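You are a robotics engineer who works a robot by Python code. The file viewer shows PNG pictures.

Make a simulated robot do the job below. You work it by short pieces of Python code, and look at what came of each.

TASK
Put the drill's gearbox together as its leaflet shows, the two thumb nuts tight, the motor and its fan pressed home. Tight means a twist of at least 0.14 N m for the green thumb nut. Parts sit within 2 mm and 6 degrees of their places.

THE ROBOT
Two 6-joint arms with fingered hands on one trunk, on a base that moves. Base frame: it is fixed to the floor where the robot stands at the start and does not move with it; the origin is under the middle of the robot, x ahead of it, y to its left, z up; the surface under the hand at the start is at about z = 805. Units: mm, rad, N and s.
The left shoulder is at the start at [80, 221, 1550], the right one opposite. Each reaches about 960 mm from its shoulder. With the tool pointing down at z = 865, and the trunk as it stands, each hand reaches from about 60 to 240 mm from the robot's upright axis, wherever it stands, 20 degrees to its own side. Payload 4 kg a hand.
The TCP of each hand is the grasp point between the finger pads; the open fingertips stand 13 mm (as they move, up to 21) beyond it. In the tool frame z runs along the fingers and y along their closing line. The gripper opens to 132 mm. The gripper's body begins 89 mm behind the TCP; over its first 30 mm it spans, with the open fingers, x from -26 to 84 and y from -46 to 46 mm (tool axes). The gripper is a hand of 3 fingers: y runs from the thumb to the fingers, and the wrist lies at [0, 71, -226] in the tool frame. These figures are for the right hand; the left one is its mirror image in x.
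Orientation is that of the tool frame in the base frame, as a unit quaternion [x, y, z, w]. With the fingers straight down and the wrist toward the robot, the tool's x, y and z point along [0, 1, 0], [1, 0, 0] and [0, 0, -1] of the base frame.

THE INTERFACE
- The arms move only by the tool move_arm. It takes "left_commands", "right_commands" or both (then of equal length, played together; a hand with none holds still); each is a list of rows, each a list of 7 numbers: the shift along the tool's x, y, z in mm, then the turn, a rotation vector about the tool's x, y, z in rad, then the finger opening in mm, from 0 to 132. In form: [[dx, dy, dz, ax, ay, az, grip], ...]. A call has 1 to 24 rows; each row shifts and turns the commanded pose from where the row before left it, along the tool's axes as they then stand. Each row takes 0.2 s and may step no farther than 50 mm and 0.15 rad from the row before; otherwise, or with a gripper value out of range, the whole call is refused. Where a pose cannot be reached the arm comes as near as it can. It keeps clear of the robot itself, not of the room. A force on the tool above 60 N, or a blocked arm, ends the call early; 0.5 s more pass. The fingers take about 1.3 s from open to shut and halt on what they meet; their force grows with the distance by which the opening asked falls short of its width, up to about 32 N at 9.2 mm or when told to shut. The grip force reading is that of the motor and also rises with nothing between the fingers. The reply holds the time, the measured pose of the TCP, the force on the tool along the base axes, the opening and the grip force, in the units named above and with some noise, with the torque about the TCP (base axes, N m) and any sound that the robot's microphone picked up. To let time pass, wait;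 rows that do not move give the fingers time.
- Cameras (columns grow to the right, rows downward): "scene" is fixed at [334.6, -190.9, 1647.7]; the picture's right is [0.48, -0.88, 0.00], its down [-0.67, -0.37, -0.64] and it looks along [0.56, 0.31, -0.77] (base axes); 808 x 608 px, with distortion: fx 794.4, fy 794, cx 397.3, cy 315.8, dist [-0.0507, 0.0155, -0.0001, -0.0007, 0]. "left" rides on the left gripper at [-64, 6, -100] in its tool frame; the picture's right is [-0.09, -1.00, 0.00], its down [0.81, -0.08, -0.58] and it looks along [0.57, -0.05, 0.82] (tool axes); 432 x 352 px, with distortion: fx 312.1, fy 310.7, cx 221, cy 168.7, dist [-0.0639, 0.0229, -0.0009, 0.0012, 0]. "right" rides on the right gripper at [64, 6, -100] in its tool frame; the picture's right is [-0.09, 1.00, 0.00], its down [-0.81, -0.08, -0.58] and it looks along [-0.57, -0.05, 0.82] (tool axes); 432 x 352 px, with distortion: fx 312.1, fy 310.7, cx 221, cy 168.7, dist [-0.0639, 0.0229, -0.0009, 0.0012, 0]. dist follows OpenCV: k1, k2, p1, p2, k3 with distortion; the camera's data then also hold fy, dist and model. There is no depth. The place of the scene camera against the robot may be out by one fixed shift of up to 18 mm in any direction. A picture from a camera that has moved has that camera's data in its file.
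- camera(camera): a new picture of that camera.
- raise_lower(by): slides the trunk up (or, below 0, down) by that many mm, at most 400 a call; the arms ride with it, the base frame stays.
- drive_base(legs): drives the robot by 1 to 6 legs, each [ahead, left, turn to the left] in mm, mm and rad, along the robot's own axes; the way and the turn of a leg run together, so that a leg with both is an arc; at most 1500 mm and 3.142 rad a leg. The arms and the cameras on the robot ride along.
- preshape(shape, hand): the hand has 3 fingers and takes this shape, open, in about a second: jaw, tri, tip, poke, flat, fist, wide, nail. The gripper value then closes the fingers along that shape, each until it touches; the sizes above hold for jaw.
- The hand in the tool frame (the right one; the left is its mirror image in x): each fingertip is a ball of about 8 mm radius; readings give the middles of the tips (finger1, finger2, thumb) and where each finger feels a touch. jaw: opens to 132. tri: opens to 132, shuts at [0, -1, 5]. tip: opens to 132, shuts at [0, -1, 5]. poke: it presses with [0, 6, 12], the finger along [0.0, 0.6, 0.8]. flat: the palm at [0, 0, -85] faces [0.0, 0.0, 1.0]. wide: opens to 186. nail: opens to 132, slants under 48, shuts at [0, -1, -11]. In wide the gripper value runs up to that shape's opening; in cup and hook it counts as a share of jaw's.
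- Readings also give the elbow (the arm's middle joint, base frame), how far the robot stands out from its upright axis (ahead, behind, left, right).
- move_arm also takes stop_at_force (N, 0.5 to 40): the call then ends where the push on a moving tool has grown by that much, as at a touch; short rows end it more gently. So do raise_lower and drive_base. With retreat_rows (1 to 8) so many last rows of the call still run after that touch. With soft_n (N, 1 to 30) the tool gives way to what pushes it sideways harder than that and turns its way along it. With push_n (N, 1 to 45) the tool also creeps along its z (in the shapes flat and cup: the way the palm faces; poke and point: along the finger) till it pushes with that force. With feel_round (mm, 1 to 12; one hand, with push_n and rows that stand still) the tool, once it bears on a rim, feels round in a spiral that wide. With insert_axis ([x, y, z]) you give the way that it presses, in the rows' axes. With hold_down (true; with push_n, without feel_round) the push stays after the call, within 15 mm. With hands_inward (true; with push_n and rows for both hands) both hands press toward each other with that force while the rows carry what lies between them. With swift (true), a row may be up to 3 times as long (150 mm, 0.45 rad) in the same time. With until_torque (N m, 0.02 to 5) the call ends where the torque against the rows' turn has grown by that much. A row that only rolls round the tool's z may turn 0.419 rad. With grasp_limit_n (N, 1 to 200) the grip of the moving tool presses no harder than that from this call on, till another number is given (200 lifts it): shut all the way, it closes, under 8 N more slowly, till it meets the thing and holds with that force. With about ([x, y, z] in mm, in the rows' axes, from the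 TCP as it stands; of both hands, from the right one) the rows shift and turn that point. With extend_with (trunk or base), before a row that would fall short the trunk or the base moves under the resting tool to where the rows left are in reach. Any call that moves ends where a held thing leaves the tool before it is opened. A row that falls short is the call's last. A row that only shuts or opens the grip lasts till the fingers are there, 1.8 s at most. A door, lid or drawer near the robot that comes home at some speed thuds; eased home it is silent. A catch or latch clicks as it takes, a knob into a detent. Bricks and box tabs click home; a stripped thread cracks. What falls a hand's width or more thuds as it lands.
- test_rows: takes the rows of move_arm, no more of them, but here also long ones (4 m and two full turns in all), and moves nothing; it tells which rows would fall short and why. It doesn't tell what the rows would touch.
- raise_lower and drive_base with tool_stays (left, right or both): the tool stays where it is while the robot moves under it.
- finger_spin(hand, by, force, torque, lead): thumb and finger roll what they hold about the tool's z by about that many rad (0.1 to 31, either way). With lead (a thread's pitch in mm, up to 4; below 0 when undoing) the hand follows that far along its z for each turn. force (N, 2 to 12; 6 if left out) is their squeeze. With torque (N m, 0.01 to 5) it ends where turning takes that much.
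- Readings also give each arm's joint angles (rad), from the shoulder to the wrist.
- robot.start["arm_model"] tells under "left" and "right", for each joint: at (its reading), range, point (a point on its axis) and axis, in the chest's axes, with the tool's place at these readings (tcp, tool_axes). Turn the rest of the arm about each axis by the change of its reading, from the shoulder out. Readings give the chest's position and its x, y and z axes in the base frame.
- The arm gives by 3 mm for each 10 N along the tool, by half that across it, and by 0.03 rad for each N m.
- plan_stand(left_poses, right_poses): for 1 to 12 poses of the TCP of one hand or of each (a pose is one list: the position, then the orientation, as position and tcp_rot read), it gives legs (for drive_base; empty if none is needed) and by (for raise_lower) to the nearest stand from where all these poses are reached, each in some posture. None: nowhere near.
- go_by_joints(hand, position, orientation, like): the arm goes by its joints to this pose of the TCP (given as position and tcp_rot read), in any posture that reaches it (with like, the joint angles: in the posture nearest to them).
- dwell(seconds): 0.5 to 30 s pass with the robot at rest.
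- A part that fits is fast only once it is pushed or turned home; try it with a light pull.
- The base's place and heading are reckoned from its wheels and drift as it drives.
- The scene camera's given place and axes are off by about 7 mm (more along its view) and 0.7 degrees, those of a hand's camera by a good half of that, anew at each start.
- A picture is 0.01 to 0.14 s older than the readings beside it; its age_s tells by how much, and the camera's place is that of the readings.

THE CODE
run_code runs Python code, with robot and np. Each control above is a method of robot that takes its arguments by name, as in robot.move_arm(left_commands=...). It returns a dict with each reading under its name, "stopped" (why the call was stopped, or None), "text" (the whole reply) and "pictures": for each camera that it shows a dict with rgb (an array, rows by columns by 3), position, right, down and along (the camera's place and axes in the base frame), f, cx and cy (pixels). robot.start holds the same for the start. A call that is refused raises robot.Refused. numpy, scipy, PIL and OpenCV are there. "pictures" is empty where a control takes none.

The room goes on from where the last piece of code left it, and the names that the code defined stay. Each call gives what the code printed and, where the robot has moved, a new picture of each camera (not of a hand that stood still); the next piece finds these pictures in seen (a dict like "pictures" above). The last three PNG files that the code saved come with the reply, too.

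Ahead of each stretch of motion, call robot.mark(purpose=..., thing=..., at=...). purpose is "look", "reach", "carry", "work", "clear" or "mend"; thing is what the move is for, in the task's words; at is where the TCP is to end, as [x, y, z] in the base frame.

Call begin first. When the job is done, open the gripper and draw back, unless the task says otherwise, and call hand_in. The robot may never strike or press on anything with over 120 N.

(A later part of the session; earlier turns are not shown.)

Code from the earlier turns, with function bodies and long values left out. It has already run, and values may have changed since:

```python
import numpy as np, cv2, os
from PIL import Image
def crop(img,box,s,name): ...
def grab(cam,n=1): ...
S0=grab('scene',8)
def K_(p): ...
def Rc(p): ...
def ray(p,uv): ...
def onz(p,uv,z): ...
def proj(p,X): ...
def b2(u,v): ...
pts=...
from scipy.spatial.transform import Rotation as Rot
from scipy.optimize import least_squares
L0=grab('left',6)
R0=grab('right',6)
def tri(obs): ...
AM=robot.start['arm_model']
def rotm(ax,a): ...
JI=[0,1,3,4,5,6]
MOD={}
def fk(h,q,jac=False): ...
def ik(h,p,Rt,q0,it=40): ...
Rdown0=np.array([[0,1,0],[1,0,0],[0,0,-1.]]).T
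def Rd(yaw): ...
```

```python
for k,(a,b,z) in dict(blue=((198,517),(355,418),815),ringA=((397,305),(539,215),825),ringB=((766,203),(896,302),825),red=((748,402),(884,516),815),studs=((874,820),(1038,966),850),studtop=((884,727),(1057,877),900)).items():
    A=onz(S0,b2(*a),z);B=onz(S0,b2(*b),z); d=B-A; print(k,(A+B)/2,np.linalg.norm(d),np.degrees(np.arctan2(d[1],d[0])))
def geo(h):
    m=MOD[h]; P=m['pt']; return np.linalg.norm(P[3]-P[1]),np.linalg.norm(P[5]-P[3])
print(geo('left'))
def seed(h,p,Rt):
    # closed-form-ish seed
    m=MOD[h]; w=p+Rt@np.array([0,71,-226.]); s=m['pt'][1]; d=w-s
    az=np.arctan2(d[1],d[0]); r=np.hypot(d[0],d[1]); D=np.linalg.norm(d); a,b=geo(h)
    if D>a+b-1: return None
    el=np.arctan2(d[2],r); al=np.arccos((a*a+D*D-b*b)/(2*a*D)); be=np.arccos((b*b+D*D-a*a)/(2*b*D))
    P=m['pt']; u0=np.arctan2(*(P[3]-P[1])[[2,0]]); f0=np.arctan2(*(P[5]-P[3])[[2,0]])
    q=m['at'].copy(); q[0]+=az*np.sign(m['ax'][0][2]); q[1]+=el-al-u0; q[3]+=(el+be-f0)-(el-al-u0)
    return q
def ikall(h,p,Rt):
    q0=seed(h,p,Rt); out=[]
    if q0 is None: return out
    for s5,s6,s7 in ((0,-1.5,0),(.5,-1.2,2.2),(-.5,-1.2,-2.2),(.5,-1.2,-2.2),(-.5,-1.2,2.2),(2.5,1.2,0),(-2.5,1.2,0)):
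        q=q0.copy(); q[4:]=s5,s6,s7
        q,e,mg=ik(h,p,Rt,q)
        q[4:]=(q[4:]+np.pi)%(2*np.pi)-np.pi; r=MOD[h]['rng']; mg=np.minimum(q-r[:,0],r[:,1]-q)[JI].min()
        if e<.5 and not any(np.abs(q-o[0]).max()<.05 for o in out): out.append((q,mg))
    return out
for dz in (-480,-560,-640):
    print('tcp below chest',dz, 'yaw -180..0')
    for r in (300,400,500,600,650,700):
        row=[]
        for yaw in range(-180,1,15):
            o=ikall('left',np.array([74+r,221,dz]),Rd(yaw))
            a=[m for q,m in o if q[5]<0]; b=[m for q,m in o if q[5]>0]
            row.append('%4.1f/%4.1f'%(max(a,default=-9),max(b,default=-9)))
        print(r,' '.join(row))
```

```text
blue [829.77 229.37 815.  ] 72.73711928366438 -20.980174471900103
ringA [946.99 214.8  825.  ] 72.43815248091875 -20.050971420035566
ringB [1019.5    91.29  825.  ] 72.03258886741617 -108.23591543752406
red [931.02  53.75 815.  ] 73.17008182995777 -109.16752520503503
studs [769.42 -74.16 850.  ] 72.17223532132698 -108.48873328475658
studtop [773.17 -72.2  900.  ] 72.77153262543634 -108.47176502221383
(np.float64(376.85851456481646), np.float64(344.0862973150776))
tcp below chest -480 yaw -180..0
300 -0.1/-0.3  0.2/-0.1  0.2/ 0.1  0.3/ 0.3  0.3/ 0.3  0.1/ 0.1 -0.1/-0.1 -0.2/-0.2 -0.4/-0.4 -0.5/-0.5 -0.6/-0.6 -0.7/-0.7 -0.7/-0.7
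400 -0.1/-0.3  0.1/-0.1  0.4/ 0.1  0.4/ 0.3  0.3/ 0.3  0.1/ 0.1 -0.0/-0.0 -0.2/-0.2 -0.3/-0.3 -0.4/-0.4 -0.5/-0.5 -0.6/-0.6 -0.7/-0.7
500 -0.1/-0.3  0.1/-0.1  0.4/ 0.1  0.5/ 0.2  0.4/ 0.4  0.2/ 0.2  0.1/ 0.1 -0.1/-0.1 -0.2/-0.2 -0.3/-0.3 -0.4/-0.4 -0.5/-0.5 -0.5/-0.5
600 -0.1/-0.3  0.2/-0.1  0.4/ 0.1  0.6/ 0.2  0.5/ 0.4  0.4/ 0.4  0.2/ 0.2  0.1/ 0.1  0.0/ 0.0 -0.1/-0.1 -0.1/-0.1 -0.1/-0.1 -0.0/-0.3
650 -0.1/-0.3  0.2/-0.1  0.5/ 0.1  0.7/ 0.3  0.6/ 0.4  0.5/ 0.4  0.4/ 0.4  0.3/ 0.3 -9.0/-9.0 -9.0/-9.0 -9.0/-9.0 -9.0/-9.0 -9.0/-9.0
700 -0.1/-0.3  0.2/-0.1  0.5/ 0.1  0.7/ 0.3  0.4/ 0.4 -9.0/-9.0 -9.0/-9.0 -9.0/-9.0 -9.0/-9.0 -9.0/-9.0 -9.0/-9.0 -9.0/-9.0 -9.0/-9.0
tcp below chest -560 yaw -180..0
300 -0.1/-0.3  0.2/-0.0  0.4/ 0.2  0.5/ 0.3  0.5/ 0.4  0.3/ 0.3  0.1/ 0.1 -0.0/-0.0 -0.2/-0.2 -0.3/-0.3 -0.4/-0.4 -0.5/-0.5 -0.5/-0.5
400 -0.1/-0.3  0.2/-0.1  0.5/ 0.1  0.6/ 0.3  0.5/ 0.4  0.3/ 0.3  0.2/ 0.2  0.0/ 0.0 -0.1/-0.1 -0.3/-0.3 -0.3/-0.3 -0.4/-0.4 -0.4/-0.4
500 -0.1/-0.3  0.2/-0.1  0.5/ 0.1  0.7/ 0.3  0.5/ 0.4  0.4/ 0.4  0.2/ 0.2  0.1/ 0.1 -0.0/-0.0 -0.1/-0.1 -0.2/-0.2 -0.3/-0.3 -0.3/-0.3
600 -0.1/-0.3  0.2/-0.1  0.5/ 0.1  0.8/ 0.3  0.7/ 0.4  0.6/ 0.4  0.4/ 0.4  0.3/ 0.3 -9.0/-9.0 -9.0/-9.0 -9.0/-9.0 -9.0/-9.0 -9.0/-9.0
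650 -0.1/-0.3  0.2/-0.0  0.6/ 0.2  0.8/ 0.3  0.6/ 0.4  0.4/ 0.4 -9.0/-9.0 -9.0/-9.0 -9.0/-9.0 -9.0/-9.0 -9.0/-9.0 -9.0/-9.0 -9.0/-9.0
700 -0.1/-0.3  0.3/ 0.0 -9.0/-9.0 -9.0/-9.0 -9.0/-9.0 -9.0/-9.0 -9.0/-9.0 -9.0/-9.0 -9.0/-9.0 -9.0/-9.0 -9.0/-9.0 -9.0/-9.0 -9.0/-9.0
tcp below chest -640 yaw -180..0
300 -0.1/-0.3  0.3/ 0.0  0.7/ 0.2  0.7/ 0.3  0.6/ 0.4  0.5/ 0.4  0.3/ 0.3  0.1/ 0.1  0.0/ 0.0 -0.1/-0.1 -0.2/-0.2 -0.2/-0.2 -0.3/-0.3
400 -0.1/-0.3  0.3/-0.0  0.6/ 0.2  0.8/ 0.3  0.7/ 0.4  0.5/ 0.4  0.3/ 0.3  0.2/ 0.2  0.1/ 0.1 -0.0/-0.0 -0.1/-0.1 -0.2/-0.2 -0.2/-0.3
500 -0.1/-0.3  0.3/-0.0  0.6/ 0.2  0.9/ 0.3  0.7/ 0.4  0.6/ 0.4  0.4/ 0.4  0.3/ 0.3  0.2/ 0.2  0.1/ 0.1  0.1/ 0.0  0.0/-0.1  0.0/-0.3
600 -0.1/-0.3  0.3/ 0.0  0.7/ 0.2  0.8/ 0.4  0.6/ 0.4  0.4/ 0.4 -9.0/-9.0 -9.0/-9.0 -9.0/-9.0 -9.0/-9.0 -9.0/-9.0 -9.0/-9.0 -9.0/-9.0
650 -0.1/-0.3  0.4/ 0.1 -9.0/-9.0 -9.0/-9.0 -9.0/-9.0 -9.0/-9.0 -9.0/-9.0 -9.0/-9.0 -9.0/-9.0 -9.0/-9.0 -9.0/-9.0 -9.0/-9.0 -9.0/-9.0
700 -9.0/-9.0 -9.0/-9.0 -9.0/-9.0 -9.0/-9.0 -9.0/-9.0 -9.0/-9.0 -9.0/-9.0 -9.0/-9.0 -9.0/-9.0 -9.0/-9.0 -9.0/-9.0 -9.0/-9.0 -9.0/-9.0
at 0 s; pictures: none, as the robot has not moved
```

```python
CAMT={'left':dict(p=np.array([-64,6,-100.]),R=None),'right':dict(p=np.array([64,6,-100.]),R=None)}
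for h,P in (('left',L0),('right',R0)):
    Rt=Rot.from_quat(robot.start[h+'_tcp_rot']).as_matrix()
    CAMT[h]['R']=Rt.T@Rc(P); print(h,np.round(Rt.T@(P['position']-robot.start[h+'_position']),2)); print(np.round(CAMT[h]['R'],3).tolist())
HEAD=np.radians(-17); CEN=np.array([322.,88,1399.])
Rb=rotm((0,0,1),HEAD)
def tochest(p,Rt,cen=CEN,Rb=Rb): return Rb.T@(np.array(p,float)-cen),Rb.T@Rt
print('L shoulder',CEN+Rb@MOD['left']['pt'][1],'R',CEN+Rb@MOD['right']['pt'][1])
T=np.array([770,-75,890.]); hd=np.radians(-140); el=np.radians(28); D=250
C=T+D*np.array([np.cos(hd)*np.cos(el),np.sin(hd)*np.cos(el),np.sin(el)])
al=(T-C)/D; ri=np.cross(al,[0,0,1]); ri/=np.linalg.norm(ri); dn=np.cross(al,ri)
OBS={}
for roll in range(0,360,30):
    Rcam=rotm(al,np.radians(roll))@np.array([ri,dn,al]).T
    Rt=Rcam@CAMT['right']['R'].T; p=C-Rt@CAMT['right']['p']
    o=ikall('right',*tochest(p,Rt)); OBS[roll]=(p,Rt,o)
    print(roll,p,'wrist',p+Rt@[0,71,-226],'tips',p+Rt@[0,75,5],p+Rt@[0,-75,5],[(q[JI].round(2).tolist(),round(m,2)) for q,m in o if q[5]<0])
for nm,p,yaw in [('over',(813,234,1000),-140),('bear',(967,150,815),-125),('nutA',(1061,185,815),-160),('ringB',(1020,91,815),-188),('ringBup',(1020,91,920),-188),('red',(931,54,815),-188),('blue',(830,229,815),-110),('blueup',(830,229,900),-110),('jig',(770,-75,860),-198),('jig',(770,-75,930),-198),('jig',(770,-75,880),-150),('jig',(770,-75,880),-135),('jig',(770,-75,880),-215),('jigfan',(770,-75,1010),-190),('fan',(990,2,820),-170),('w3',(785,190,815),-130)]:
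    o=ikall('left',*tochest(p,Rd(yaw))); print(nm,yaw,[(q[JI].round(2).tolist(),round(m,2)) for q,m in o if q[5]<0])
```

```text
left [-64.17   5.48 -99.4 ]
[[-0.094, 0.814, 0.573], [-0.996, -0.078, -0.052], [0.003, -0.576, 0.818]]
right [ 63.6   7.4 -97.9]
[[-0.093, -0.815, -0.572], [0.996, -0.076, -0.055], [0.001, -0.575, 0.818]]
L shoulder [ 457.42  277.49 1399.4 ] R [ 328.31 -144.82 1399.4 ]
0 [ 683.09 -148.09  955.94] wrist [ 555.87 -346.77  934.58] tips [ 734.16 -202.72  963.51] [639.63 -87.09 949.62] [([0.43, -0.18, 1.6, 1.52, -2.12, -0.31], np.float64(-0.11))]
30 [ 684.4  -150.18  955.31] wrist [ 504.41 -299.5   917.59] tips [ 717.95 -212.03  928.89] [660.03 -84.38 982.28] [([0.43, -0.34, 1.68, 1.79, -1.85, 0.08], np.float64(0.16))]
60 [ 684.86 -152.07  953.68] wrist [ 466.13 -240.74  933.46] tips [ 691.9  -204.59  900.36] [ 687.59  -97.87 1005.69] [([0.31, -0.52, 1.84, 1.99, -1.4, 0.39], np.float64(0.61))]
90 [ 684.36 -153.28  951.5 ] wrist [ 451.27 -186.24  977.94] tips [ 662.99 -182.37  885.56] [ 714.95 -123.94 1013.58] [([0.03, -0.66, 2.04, 2.2, -0.75, 0.59], np.float64(0.49))]
120 [ 683.02 -153.46  949.34] wrist [ 463.82 -150.59 1039.12] tips [ 638.97 -151.35  888.47] [ 734.75 -155.61 1003.83] [([-0.26, -0.68, 2.23, 2.44, -0.03, 0.72], np.float64(0.34)), ([-0.26, -0.68, 2.23, 2.49, -0.03, 0.67], np.float64(0.34)), ([-0.26, -0.68, 2.23, 2.56, -0.03, 0.6], np.float64(0.3))]
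150 [ 681.2  -152.58  947.79] wrist [ 500.41 -143.35 1100.59] tips [ 626.28 -119.82  908.29] [ 741.7  -184.39  979.06] [([-0.31, -0.57, 2.36, -0.39, -0.6, -2.4], np.float64(0.21))]
180 [ 679.4  -150.86  947.27] wrist [ 551.25 -166.46 1145.89] tips [628.31 -96.25 939.72] [ 733.94 -202.56  945.9 ] [([-0.2, -0.38, 2.38, -0.18, -1.17, -2.29], np.float64(0.19))]
210 [ 678.09 -148.78  947.9 ] wrist [ 602.7  -213.73 1162.88] tips [644.52 -86.93 974.33] [ 713.54 -205.27  913.24] [([-0.05, -0.19, 2.28, 0.01, -1.63, -2.1], np.float64(0.28))]
240 [ 677.62 -146.88  949.53] wrist [ 640.99 -272.49 1147.01] tips [ 670.57  -94.38 1002.86] [ 685.97 -191.78  889.83] [([0.09, -0.06, 2.11, 0.23, -1.95, -1.84], np.float64(0.06))]
270 [ 678.13 -145.67  951.72] wrist [ 655.85 -327.   1102.52] tips [ 699.48 -116.59 1017.66] [ 658.62 -165.71  881.94] [([0.21, 0.0, 1.9, 0.5, -2.14, -1.53], np.float64(-0.13))]
300 [ 679.47 -145.49  953.87] wrist [ 643.3  -362.64 1041.35] tips [ 723.5  -147.61 1014.76] [ 638.82 -134.04  891.69] [([0.31, -0.0, 1.73, 0.82, -2.24, -1.16], np.float64(-0.23))]
330 [ 681.29 -146.37  955.42] wrist [ 606.7  -369.88  979.87] tips [ 736.19 -179.14  994.93] [ 631.87 -105.26  916.46] [([0.38, -0.06, 1.61, 1.17, -2.24, -0.74], np.float64(-0.23))]
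over -140 [([0.01, -0.01, 2.31, -0.59, -1.82, -2.45], np.float64(0.18))]
bear -125 [([-0.08, 0.34, 1.29, -0.68, -1.47, -1.79], np.float64(0.54))]
nutA -160 [([0.08, 0.48, 1.07, -0.43, -0.98, -2.44], np.float64(0.56))]
ringB -188 [([-0.05, 0.39, 1.2, -0.17, -0.92, -2.88], np.float64(0.12))]
ringBup -188 [([-0.05, 0.41, 1.48, -0.14, -1.21, -2.93], np.float64(0.07))]
red -188 [([-0.19, 0.2, 1.48, -0.26, -1.03, -2.74], np.float64(0.27))]
blue -110 [([-0.02, -0.04, 1.77, -0.7, -1.67, -1.7], np.float64(0.33))]
blueup -110 [([-0.02, -0.0, 1.98, -0.74, -1.86, -1.86], np.float64(0.15))]
jig -198 [([-0.64, 0.09, 1.75, -0.4, -1.27, -2.52], np.float64(0.49))]
jig -198 [([-0.64, 0.14, 1.9, -0.38, -1.45, -2.59], np.float64(0.41))]
jig -150 [([-0.7, 0.23, 1.63, -0.71, -1.76, -1.8], np.float64(0.24))]
jig -135 [([-0.7, 0.28, 1.56, -0.73, -1.91, -1.59], np.float64(0.09))]
jig -215 [([-0.59, 0.08, 1.83, -0.19, -1.23, -2.86], np.float64(0.14))]
jigfan -190 [([-0.66, 0.25, 2.01, -0.47, -1.71, -2.56], np.float64(0.3))]
fan -170 [([-0.26, 0.46, 1.11, -0.51, -1.08, -2.28], np.float64(0.72))]
w3 -130 [([-0.17, -0.18, 1.91, -0.68, -1.55, -1.85], np.float64(0.46))]
at 0 s; pictures: none, as the robot has not moved
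```

```python
ps=np.array([robot.camera(camera='left')['pictures']['left']['position'] for i in range(10)]); print(ps.std(0),ps.mean(0))
ps=np.array([robot.camera(camera='right')['pictures']['right']['position'] for i in range(10)]); print(ps.std(0),ps.mean(0))
LAST=dict(robot.start)
def pose(h,r=None):
    r=r or LAST
    return np.array(r[h+'_position'],float),Rot.from_quat(r[h+'_tcp_rot']).as_matrix()
def rows_from(p,R,poses,grips):
    rows=[]
    for (p2,R2),g in zip(poses,grips):
        rows.append([*(R.T@(p2-p)),*Rot.from_matrix(R.T@R2).as_rotvec(),float(g)]); p,R=p2,R2
    return [[float(x) for x in r] for r in rows]
def ease(n,a=.25):
    t=(np.arange(n)+.5)/n; v=np.minimum(1,np.minimum(t,1-t)/a*.8+.2); s=np.cumsum(v); return s/s[-1]
T=np.array([770,-75,890.]); hd=np.radians(-132); el=np.radians(30); D=258
C=T+D*np.array([np.cos(hd)*np.cos(el),np.sin(hd)*np.cos(el),np.sin(el)])
al=(T-C)/D; ri=np.cross(al,[0,0,1]); ri/=np.linalg.norm(ri); dn=np.cross(al,ri)
Rcam=rotm(al,np.radians(32))@np.array([ri,dn,al]).T
RtO=Rcam@CAMT['right']['R'].T; pO=C-RtO@CAMT['right']['p']
print(pO,'wrist',pO+RtO@[0,71,-226],'tips',pO+RtO@[0,75,5],pO+RtO@[0,-75,5])
qR=[q for q,m in ikall('right',*tochest(pO,RtO)) if q[5]<0][0]
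qL=[q for q,m in ikall('left',*tochest((825,225,990),Rd(-145))) if q[5]<0][0]
print(qR,qL)
cen0=np.array(LAST['chest position']); Rc0=np.array(LAST['chest axes']).T
plan={}
for h,q1 in (('left',qL),('right',qR)):
    q0=MOD[h]['at']; P=[]
    for s in ease(24,.15):
        q=q0+(q1-q0)*s
        if h=='right': q[5]+=.25*np.sin(np.pi*s)
        p,R=fk(h,q); P.append((cen0+Rc0@p,Rc0@R))
    p0,R0_=fk(h,q0); p0=cen0+Rc0@p0; R0_=Rc0@R0_
    rows=rows_from(p0,R0_,P,[132]*24); plan[h]=rows; a=np.array(rows)
    print(h,np.linalg.norm(a[:,:3],axis=1).max(),np.linalg.norm(a[:,3:6],axis=1).max(),p0,pose(h)[0]); print(np.array([p for p,R in P])[::3],P[-1][0])
r=robot.test_rows(left_commands=plan['left'],right_commands=plan['right']); print(r['text'])
```

```text
[0. 0. 0.] [ 685.4  156.9 1109.3]
[0. 0. 0.] [ 651.9 -158.6 1083.3]
[ 692.71 -164.89  963.16] wrist [ 530.8  -335.3   933.74] tips [ 732.32 -222.32  935.18] [ 661.73 -102.44  991.27]
[ 0.46 -0.25  0.    1.65  1.78 -1.97  0.22] [ 0.   -0.01  0.    2.27 -0.54 -1.76 -2.48]
left 22.583265416311114 0.11622904897696586 [ 724.61  221.   1021.76] [ 727.9  221.1 1019.3]
[[ 724.44  219.58 1023.07]
 [ 718.04  209.64 1033.38]
 [ 696.34  199.44 1047.79]
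 [ 661.84  195.61 1061.73]
 [ 617.68  200.51 1075.28]
 [ 567.1   215.24 1089.97]
 [ 512.74  239.42 1108.28]
 [ 461.46  268.21 1130.43]] [ 445.41  278.08 1138.62]
right 28.721989045679752 0.10083372946531673 [ 640.78 -222.7   987.68] [ 644.5 -222.2  985.4]
[[ 640.44 -220.58  982.22]
 [ 638.   -205.28  949.96]
 [ 631.66 -187.53  927.56]
 [ 616.86 -173.7   926.5 ]
 [ 590.48 -162.09  944.46]
 [ 552.15 -150.93  980.2 ]
 [ 503.   -140.8  1032.53]
 [ 450.3  -134.53 1091.9 ]] [ 432.79 -133.46 1111.83]
every row is in reach
left fingertips at the last pose, as now bent (base frame): [[393.0, 227.0, 1133.0], [412.0, 212.0, 1133.0], [494.0, 337.0, 1133.0]]
right fingertips at the last pose, as now bent (base frame): [[491.0, -180.0, 1095.0], [484.0, -173.0, 1073.0], [385.0, -84.0, 1140.0]]
at 0 s; pictures: scene
```

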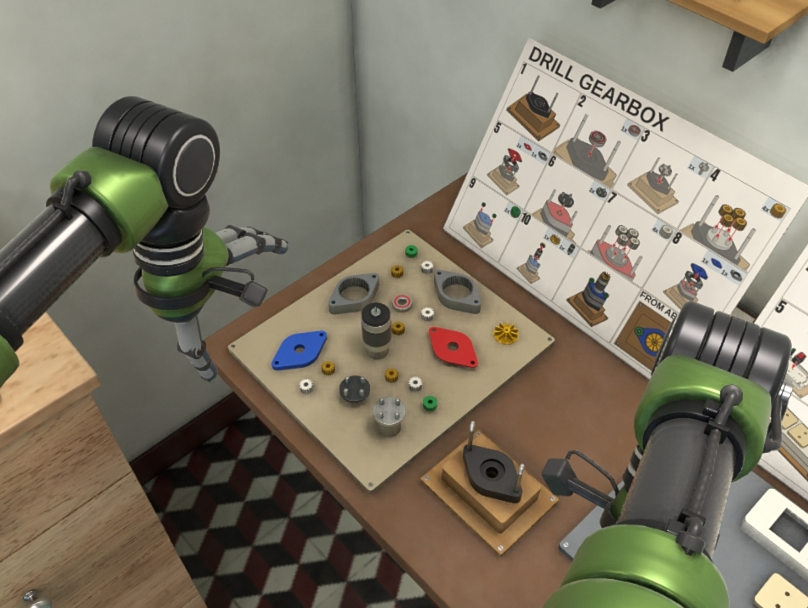

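```python
plan={}
for h,q1 in (('left',qL),('right',qR)):
    q0=MOD[h]['at']; P=[]; pa,Ra=fk(h,q0); pb,_=fk(h,q1); q=q0.copy(); mgs=[]
    for s in ease(20,.15):
        qq=q0+(q1-q0)*s
        if h=='right': qq[5]+=.25*np.sin(np.pi*s)
        _,R=fk(h,qq); p=pa+(pb-pa)*(s**1.5 if h=='right' else s); P.append((p,R))
        q,e,mg=ik(h,p,R,q); mgs.append(mg)
    plan[h]=rows_from(pa,Ra,P,np.linspace(132,132 if h=='left' else 105,20)); a=np.array(plan[h])
    print(h,np.linalg.norm(a[:,:3],axis=1).max(),np.linalg.norm(a[:,3:6],axis=1).max(),np.array(mgs))
r=robot.test_rows(left_commands=plan['left'],right_commands=plan['right']); print(r['text'])
if 'every row is in reach' in r['text']:
    robot.mark(purpose='reach',thing='bearing',at=[967,150,830])
    LAST=robot.move_arm(left_commands=plan['left'],right_commands=plan['right']); print(LAST['text'])
```

```text
left 17.500148784558203 0.13995982498800416 [0.17 0.15 0.13 0.13 0.13 0.13 0.14 0.15 0.16 0.17 0.18 0.19 0.2  0.21 0.22 0.23 0.23 0.24 0.24 0.25]
right 20.51165103936731 0.12127713666216045 [-0.04 -0.08 -0.1  -0.12 -0.12 -0.1  -0.08 -0.06 -0.03  0.    0.03  0.05  0.07  0.08  0.08  0.08  0.07  0.05  0.04  0.04]
right hand would fall short: row 2, 3, 4, 5, 6, 7, 8, 9, 10, 11, 12, 13, 14, 15, 16, 17, 18, 19, 20 (row 2: joint 5 at its end (1 is at the shoulder); short by 3.0 mm and 0.052 rad; another posture of the arm reaches the last pose; with extend_with the robot looks for a place from which the rows are in reach)
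left fingertips at the last pose, as now bent (base frame): [[393.0, 227.0, 1133.0], [412.0, 212.0, 1133.0], [494.0, 337.0, 1134.0]]
right fingertips at the last pose, as now bent (base frame): [[491.0, -179.0, 1095.0], [484.0, -173.0, 1073.0], [385.0, -84.0, 1140.0]]
at 0 s; pictures: scene
```

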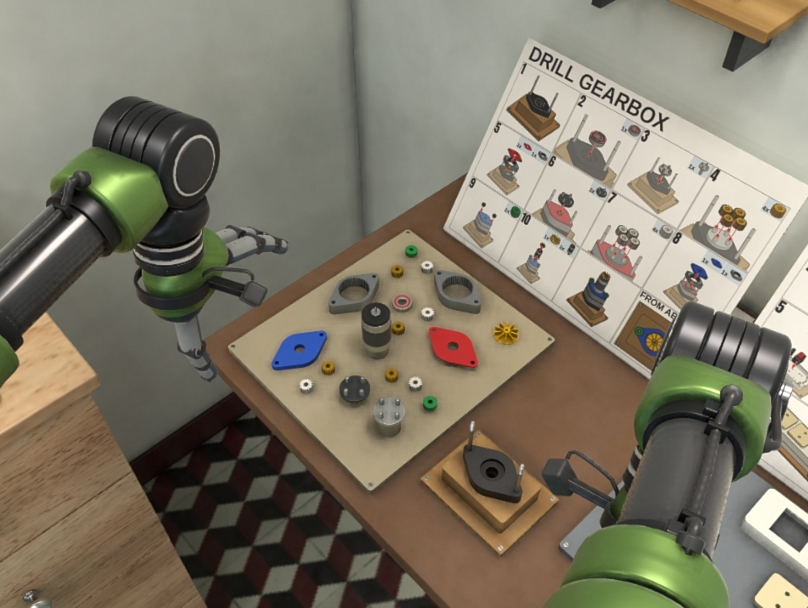

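```python
Rcam=rotm(al,np.radians(38))@np.array([ri,dn,al]).T
RtO=Rcam@CAMT['right']['R'].T; pO=C-RtO@CAMT['right']['p']
qR=[q for q,m in ikall('right',*tochest(pO,RtO)) if q[5]<0][0]
plan={}
for h,q1 in (('left',qL),('right',qR)):
    q0=MOD[h]['at']; P=[]; pa,Ra=fk(h,q0); pb,_=fk(h,q1); q=q0.copy(); mgs=[]
    for s in ease(20,.15):
        qq=q0+(q1-q0)*s
        if h=='right': qq[5]+=.5*np.sin(np.pi*s**.8)
        _,R=fk(h,qq); p=pa+(pb-pa)*(s**1.8 if h=='right' else s); P.append((p,R))
        q,e,mg=ik(h,p,R,q); mgs.append(mg)
    plan[h]=rows_from(pa,Ra,P,np.linspace(132,132 if h=='left' else 105,20)); a=np.array(plan[h])
    print(h,np.linalg.norm(a[:,:3],axis=1).max(),np.linalg.norm(a[:,3:6],axis=1).max(),np.array(mgs))
r=robot.test_rows(left_commands=plan['left'],right_commands=plan['right']); print(r['text'])
if 'every row is in reach' in r['text']:
    robot.mark(purpose='reach',thing='bearing',at=[967,150,830])
    LAST=robot.move_arm(left_commands=plan['left'],right_commands=plan['right']); print(LAST['text'])
```

```text
left 17.500148784558203 0.13995982498800416 [0.17 0.15 0.13 0.13 0.13 0.13 0.14 0.15 0.16 0.17 0.18 0.19 0.2  0.21 0.22 0.23 0.23 0.24 0.24 0.25]
right 23.557270904431604 0.15455389516202722 [-0.07 -0.07 -0.04  0.01  0.07  0.13  0.18  0.23  0.26  0.29  0.31  0.31  0.31  0.29  0.26  0.23  0.19  0.15  0.12  0.11]
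right hand would fall short: row 1, 2, 3, 4, 5, 6, 7, 8, 9, 10, 11, 12, 13, 14, 15, 16, 17, 18, 19, 20 (row 1: joint 5 at its end (1 is at the shoulder); short by 1.0 mm and 0.07 rad; another posture of the arm reaches the last pose; with extend_with the robot looks for a place from which the rows are in reach)
left fingertips at the last pose, as now bent (base frame): [[393.0, 227.0, 1133.0], [412.0, 212.0, 1133.0], [494.0, 337.0, 1134.0]]
right fingertips at the last pose, as now bent (base frame): [[487.0, -182.0, 1088.0], [479.0, -174.0, 1067.0], [391.0, -83.0, 1146.0]]
at 0 s; pictures: scene
```

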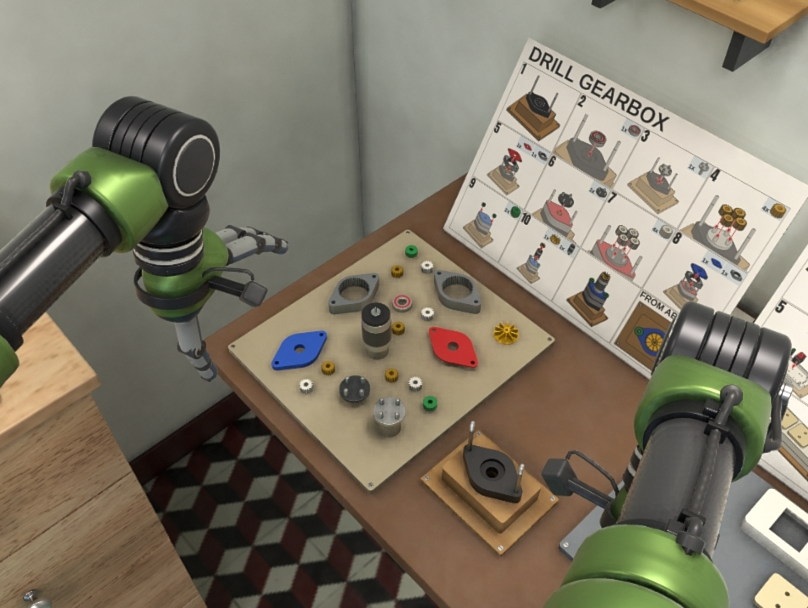

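```python
h='right'; q0=MOD[h]['at']; N=20; ss=ease(N,.15)
def pathq(c):
    c=c.reshape(3,6); Q=[]
    for s in ss:
        q=q0+(qR-q0)*s; q[JI]+=c[0]*np.sin(np.pi*s)+c[1]*np.sin(2*np.pi*s)+c[2]*np.sin(3*np.pi*s); Q.append(q)
    return Q
def cost(c):
    out=[]; p,R=fk(h,q0); rg=MOD[h]['rng']; sp=0
    for q,s in zip(pathq(c),ss):
        p2,R2=fk(h,q); w=1/np.sqrt((s-sp)*N); sp=s
        out+=list((p2-p)*w)+list(Rot.from_matrix(R.T@R2).as_rotvec()*200*w); p,R=p2,R2
        out.append(1500*max(0,min(.1,-.018+s*.9)-(q[5]-rg[5,0]))); out.append(3*max(0,965-(p2[2]+cen0[2])))
    return np.array(out)
c=least_squares(cost,np.zeros(18)).x
P=[fk(h,q) for q in pathq(c)]; plan[h]=rows_from(*fk(h,q0),P,np.linspace(132,105,N)); a=np.array(plan[h])
print(np.linalg.norm(a[:,:3],axis=1).max(),np.linalg.norm(a[:,3:6],axis=1).max(),np.array([q[5] for q in pathq(c)])); print(np.array([p+cen0 for p,R in P])[::2])
r=robot.test_rows(left_commands=plan['left'],right_commands=plan['right']); print(r['text'])
if 'every row is in reach' in r['text'] and np.linalg.norm(a[:,3:6],axis=1).max()<.15:
    robot.mark(purpose='reach',thing='bearing',at=[967,150,830])
    LAST=robot.move_arm(left_commands=plan['left'],right_commands=plan['right']); print(LAST['text'])
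```

```text
25.648344331593428 0.13184726449214 [-2.01 -1.98 -1.94 -1.9  -1.88 -1.87 -1.88 -1.89 -1.9  -1.91 -1.91 -1.9  -1.89 -1.87 -1.86 -1.86 -1.87 -1.88 -1.89 -1.9 ]
[[ 643.79 -219.9   986.77]
 [ 648.91 -207.93  975.62]
 [ 654.55 -193.29  966.66]
 [ 648.56 -180.17  965.5 ]
 [ 622.23 -167.37  978.47]
 [ 582.63 -155.7  1005.04]
 [ 544.21 -147.32 1035.23]
 [ 509.58 -141.92 1061.86]
 [ 472.19 -137.01 1087.18]
 [ 441.79 -134.12 1108.07]]
every row is in reach
left fingertips at the last pose, as now bent (base frame): [[393.0, 227.0, 1133.0], [412.0, 212.0, 1133.0], [494.0, 337.0, 1134.0]]
right fingertips at the last pose, as now bent (base frame): [[487.0, -182.0, 1088.0], [479.0, -174.0, 1067.0], [391.0, -83.0, 1146.0]]
clock: 5.4
left_position: [447.4, 277.2, 1137.2]
left_tcp_rot: [0.945, -0.326, -0.001, 0.001]
left_contact_force: [-0.4, -0.5, 0.1]
left_ft_torque: [0.01, 0.02, -0.01]
left_width: 131.9
left_finger_force: 0.1
left_shape: jaw
left_fingertips: [[-12.2, 74.4, 5.6], [12.3, 74.8, 5.3], [0.1, -74.6, 4.9]]
left_joint angles: [0.007, -0.003, 0.0, 2.271, -0.536, -1.759, -2.484]
left_elbow: [115.5, 223.2, 1174.8]
right_position: [434.9, -132.5, 1110.6]
right_tcp_rot: [0.706, 0.107, 0.569, -0.408]
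right_contact_force: [-0.2, 0.5, -0.3]
right_ft_torque: [0.01, 0.01, 0.03]
right_width: 106.4
right_finger_force: 0.1
right_shape: jaw
right_fingertips: [[11.5, 59.4, 4.6], [-11.6, 60.0, 4.4], [-0.9, -61.8, 4.2]]
right_joint angles: [0.459, -0.286, 0.0, 1.689, 1.813, -1.901, 0.3]
right_elbow: [18.7, -188.6, 1179.0]
left joints allow a turn about the tool's z of: [0.524, -0.349]
right joints allow a turn about the tool's z of: [1.222, -1.745]
trunk travel left (down, up): [-802.0, 38.0]
robot x, y, heading: [-2.2, 3.9, 0.002]
stands out: [508.0, 290.0, 352.0, 392.0]
chest position: [2.6, -0.2, 1550.5]
chest axes: [[1.0, 0.0, -0.0013], [0.0, 1.0, 0.0], [0.0013, 0.0, 1.0]]
at 5 s; pictures: scene, right, left
```

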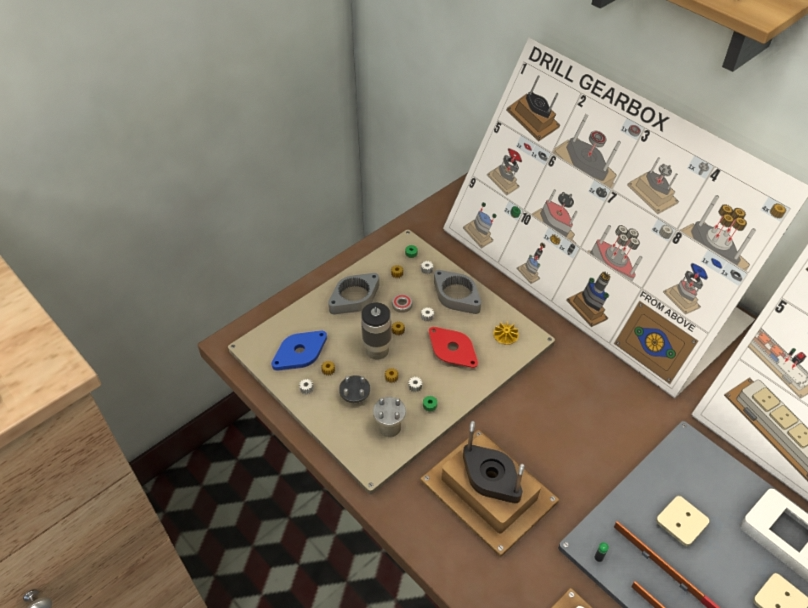

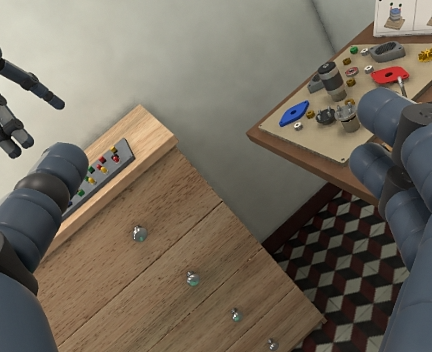

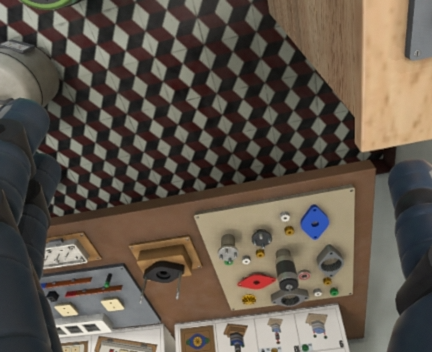

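```python
S1=grab('scene',10); L1=grab('left',4); R1=grab('right',4)
print('cab top corner',tri([(S1,(100,381)),(R1,(178,137)),(L1,(362,151))]))
print('knob1',tri([(S1,(32,600)),(R1,(139,234))]))
print('floor corner',onz(R1,(325,321),0),'front floor',onz(R1,(290,350),0))
X,_=tri([(S1,(100,381)),(R1,(178,137)),(L1,(362,151))])
print('top edge',onz(S1,(0,435),X[2]),onz(R1,(45,245),X[2]),onz(L1,(360,2),X[2]),'side',onz(S1,(0,258),X[2]),onz(R1,(140,103),X[2]))
print('table corner',tri([(S1,(198,346)),(R1,(247,131)),(L1,(375,167))]))
print('bin',tri([(R0,(133,136)),(L1,(5,72))]), onz(L1,(58,80),0), onz(L1,(45,70),250))
crop(S1['rgb'],(600,270,720,400),8,'a.png')
crop(L1['rgb'],(0,0,432,352),2.5,'b.png'); crop(R1['rgb'],(0,0,432,352),2.5,'c.png')
```

```text
cab top corner (array([623.12, 342.44, 937.11]), [np.float64(10.304419666925705), np.float64(1.6374414680845735), np.float64(11.819260471733841)])
knob1 (array([409.02, 234.11, 916.64]), [np.float64(8.689562305605737), np.float64(8.689562305605811)])
floor corner [615.27 376.18   0.  ] front floor [459.09 442.23   0.  ]
top edge [509.8  378.95 937.11] [291.42 481.83 937.11] [486.82 396.25 937.11] side [694.62 574.54 937.11] [781.31 801.25 937.11]
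table corner (array([786.83, 367.41, 797.04]), [np.float64(9.552466349112699), np.float64(2.7981358121046243), np.float64(7.5877057532896135)])
bin (array([ 204.45, -788.67, -158.47]), [np.float64(22.393723906385123), np.float64(22.393723906385212)]) [ 385.5  -483.72    0.  ] [ 340.72 -332.65  250.  ]
at 5 s; pictures: a.png, b.png, c.png
```

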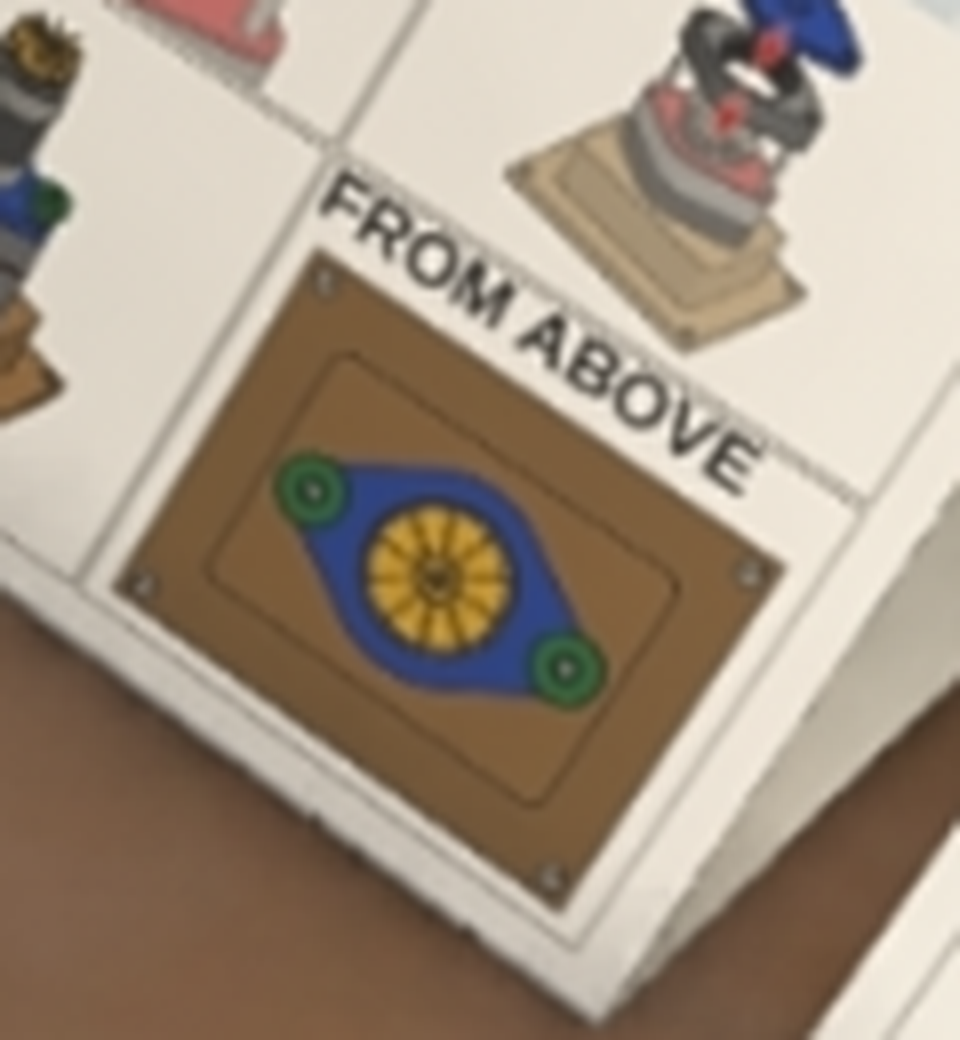

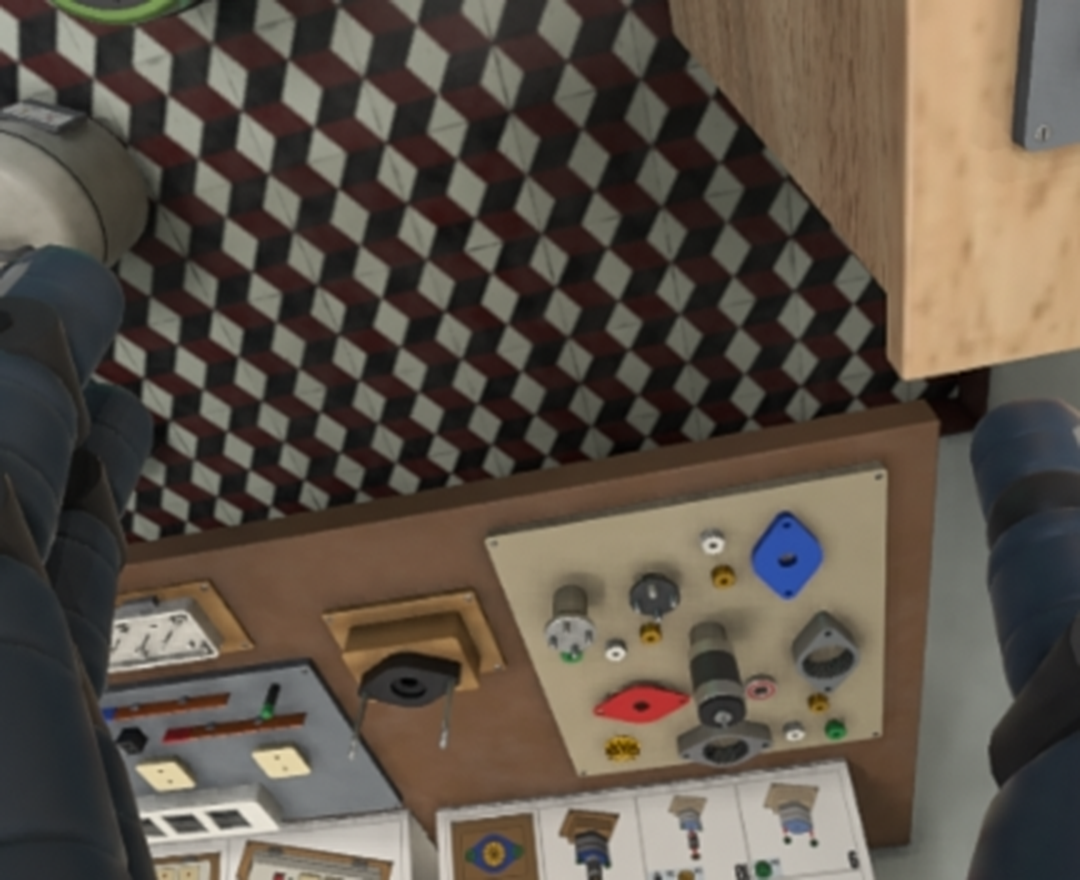

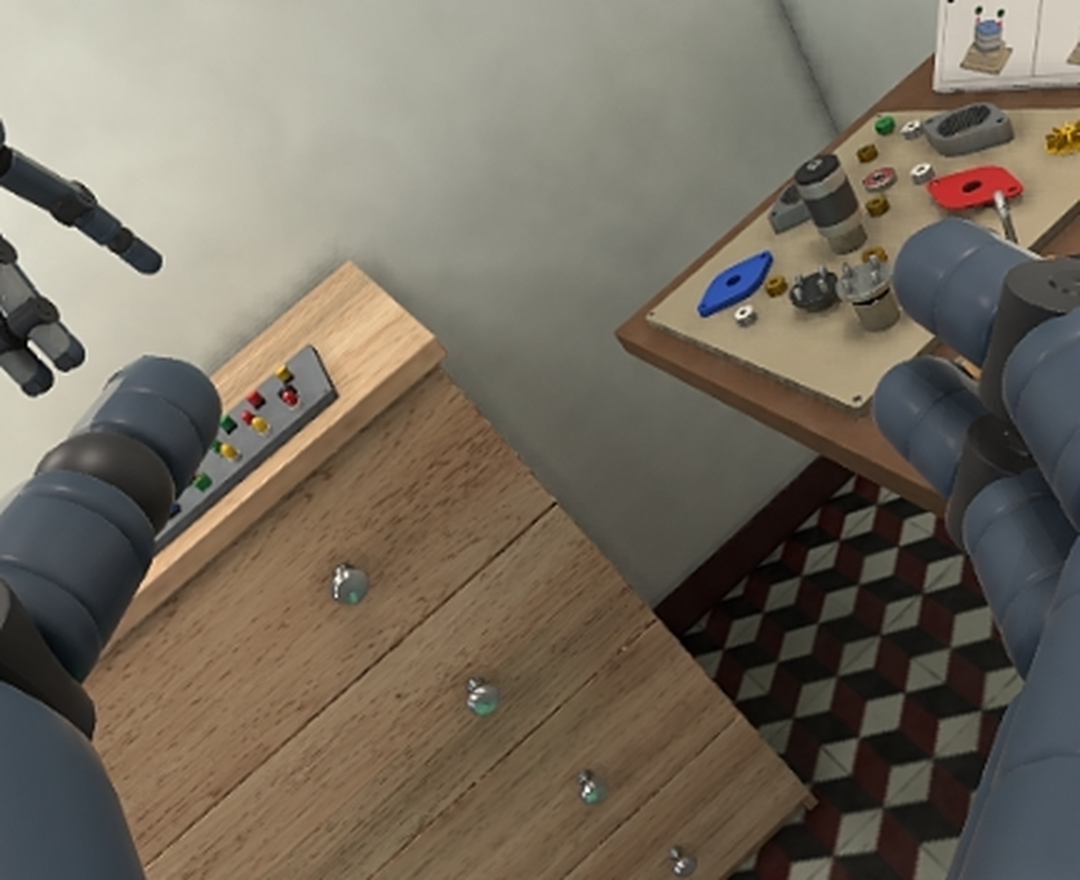

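```python
robot.mark(purpose='reach',thing='bearing',at=[967,150,830])
LAST=robot.raise_lower(by=-150); print(LAST['stopped'],LAST['left_position'],LAST['right_position'],LAST['chest position'])
if not LAST['stopped']:
    LAST=robot.drive_base(legs=[[100,42,-0.297],[194,110,0]]); print(LAST['text'])
```

```text
None [447.6, 278.2, 989.0] [434.6, -133.3, 963.0] [2.1, -0.4, 1400.6]
clock: 11.2
left_position: [828.9, 212.2, 988.0]
left_tcp_rot: [0.887, -0.461, -0.003, 0.0]
left_contact_force: [-0.8, -0.1, -0.6]
left_ft_torque: [0.03, -0.02, -0.02]
left_width: 131.9
left_finger_force: 0.0
left_shape: jaw
left_fingertips: [[-12.2, 74.4, 5.6], [12.3, 74.8, 5.3], [0.1, -74.6, 4.9]]
left_joint angles: [0.005, -0.003, 0.0, 2.269, -0.541, -1.763, -2.487]
left_elbow: [493.5, 253.5, 1023.6]
right_position: [697.0, -178.5, 963.0]
right_tcp_rot: [0.714, 0.0, 0.623, -0.32]
right_contact_force: [0.4, -0.1, -0.5]
right_ft_torque: [0.02, -0.03, 0.01]
right_width: 106.4
right_finger_force: 0.0
right_shape: jaw
right_fingertips: [[11.5, 59.4, 4.6], [-11.6, 60.0, 4.4], [-0.9, -61.8, 4.2]]
right_joint angles: [0.459, -0.288, 0.0, 1.689, 1.812, -1.901, 0.298]
right_elbow: [280.8, -112.3, 1030.0]
trunk travel left (down, up): [-652.0, 188.0]
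robot x, y, heading: [322.9, 73.7, -0.292]
stands out: [507.0, 290.0, 352.0, 392.0]
chest position: [321.4, 74.0, 1400.8]
chest axes: [[0.9571, -0.2898, -0.0006], [0.2898, 0.9571, 0.0003], [0.0005, -0.0004, 1.0]]
at 11 s; pictures: scene, right, left
```

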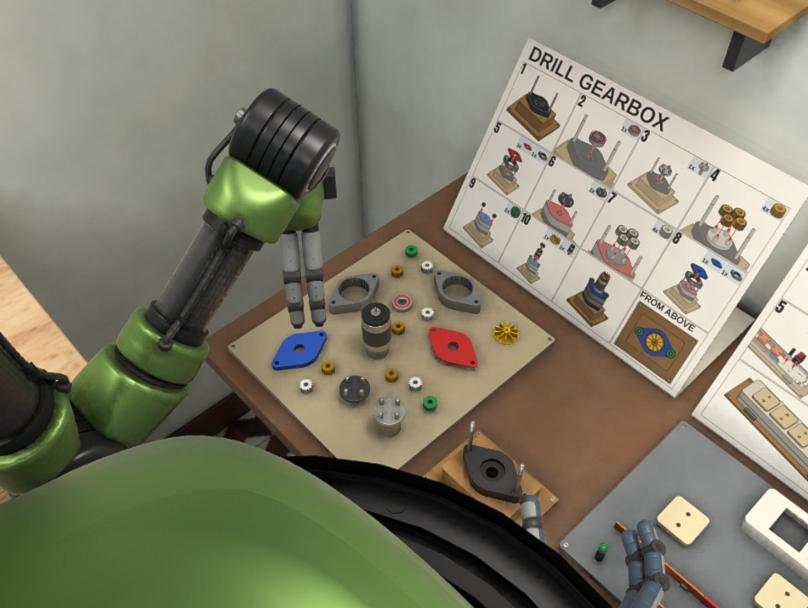

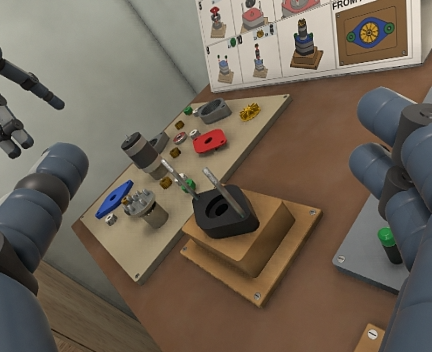

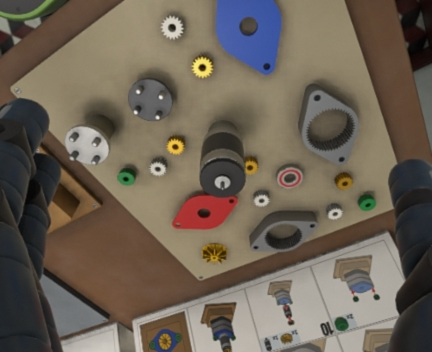

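```python
S2=grab('scene',8); L2=grab('left',8); R2=grab('right',8)
CAMP={'left':np.array([-64,6,-100.]),'right':np.array([64,6,-100.])}
for h,P in (('left',L2),('right',R2)):
    p,Rt=pose(h); print(h,Rt.T@(P['position']-p),np.round(Rt.T@Rc(P),3).tolist())
def zoom(P,box,s,name,marks=None,grid=10):
    im=Image.fromarray(P['rgb']).crop(box); im=np.array(im.resize((int(im.width*s),int(im.height*s)),Image.BICUBIC))
    f=lambda u,v:(int(round((u-box[0]+.5)*s-.5)),int(round((v-box[1]+.5)*s-.5)))
    if grid:
        for u in range(-(-box[0]//grid)*grid,box[2],grid):
            x=f(u,0)[0]; cv2.line(im,(x,0),(x,8),(0,255,255),1); cv2.putText(im,str(u),(x-12,20),0,.38,(0,255,255),1)
        for v in range(-(-box[1]//grid)*grid,box[3],grid):
            y=f(0,v)[1]; cv2.line(im,(0,y),(8,y),(0,255,255),1); cv2.putText(im,str(v),(10,y+4),0,.38,(0,255,255),1)
    for m in (marks or []):
        m=np.array(m).reshape(-1,2)
        for u,v in m: cv2.circle(im,f(u,v),1 if len(m)>4 else 3,(255,0,255),-1)
    if name: Image.fromarray(im).save(name)
    return im
zoom(L2,(0,0,240,290),5,'a.png'); zoom(L2,(190,0,400,290),5,'b.png'); zoom(R2,(85,85,330,315),5,'c.png');
```

```text
left [ -64.78    8.07 -100.53] [[-0.092, 0.815, 0.572], [-0.996, -0.076, -0.052], [0.001, -0.574, 0.819]]
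right [ 62.24   6.7  -99.3 ] [[-0.092, -0.814, -0.573], [0.996, -0.075, -0.054], [0.001, -0.576, 0.818]]
at 11 s; pictures: a.png, b.png, c.png
```

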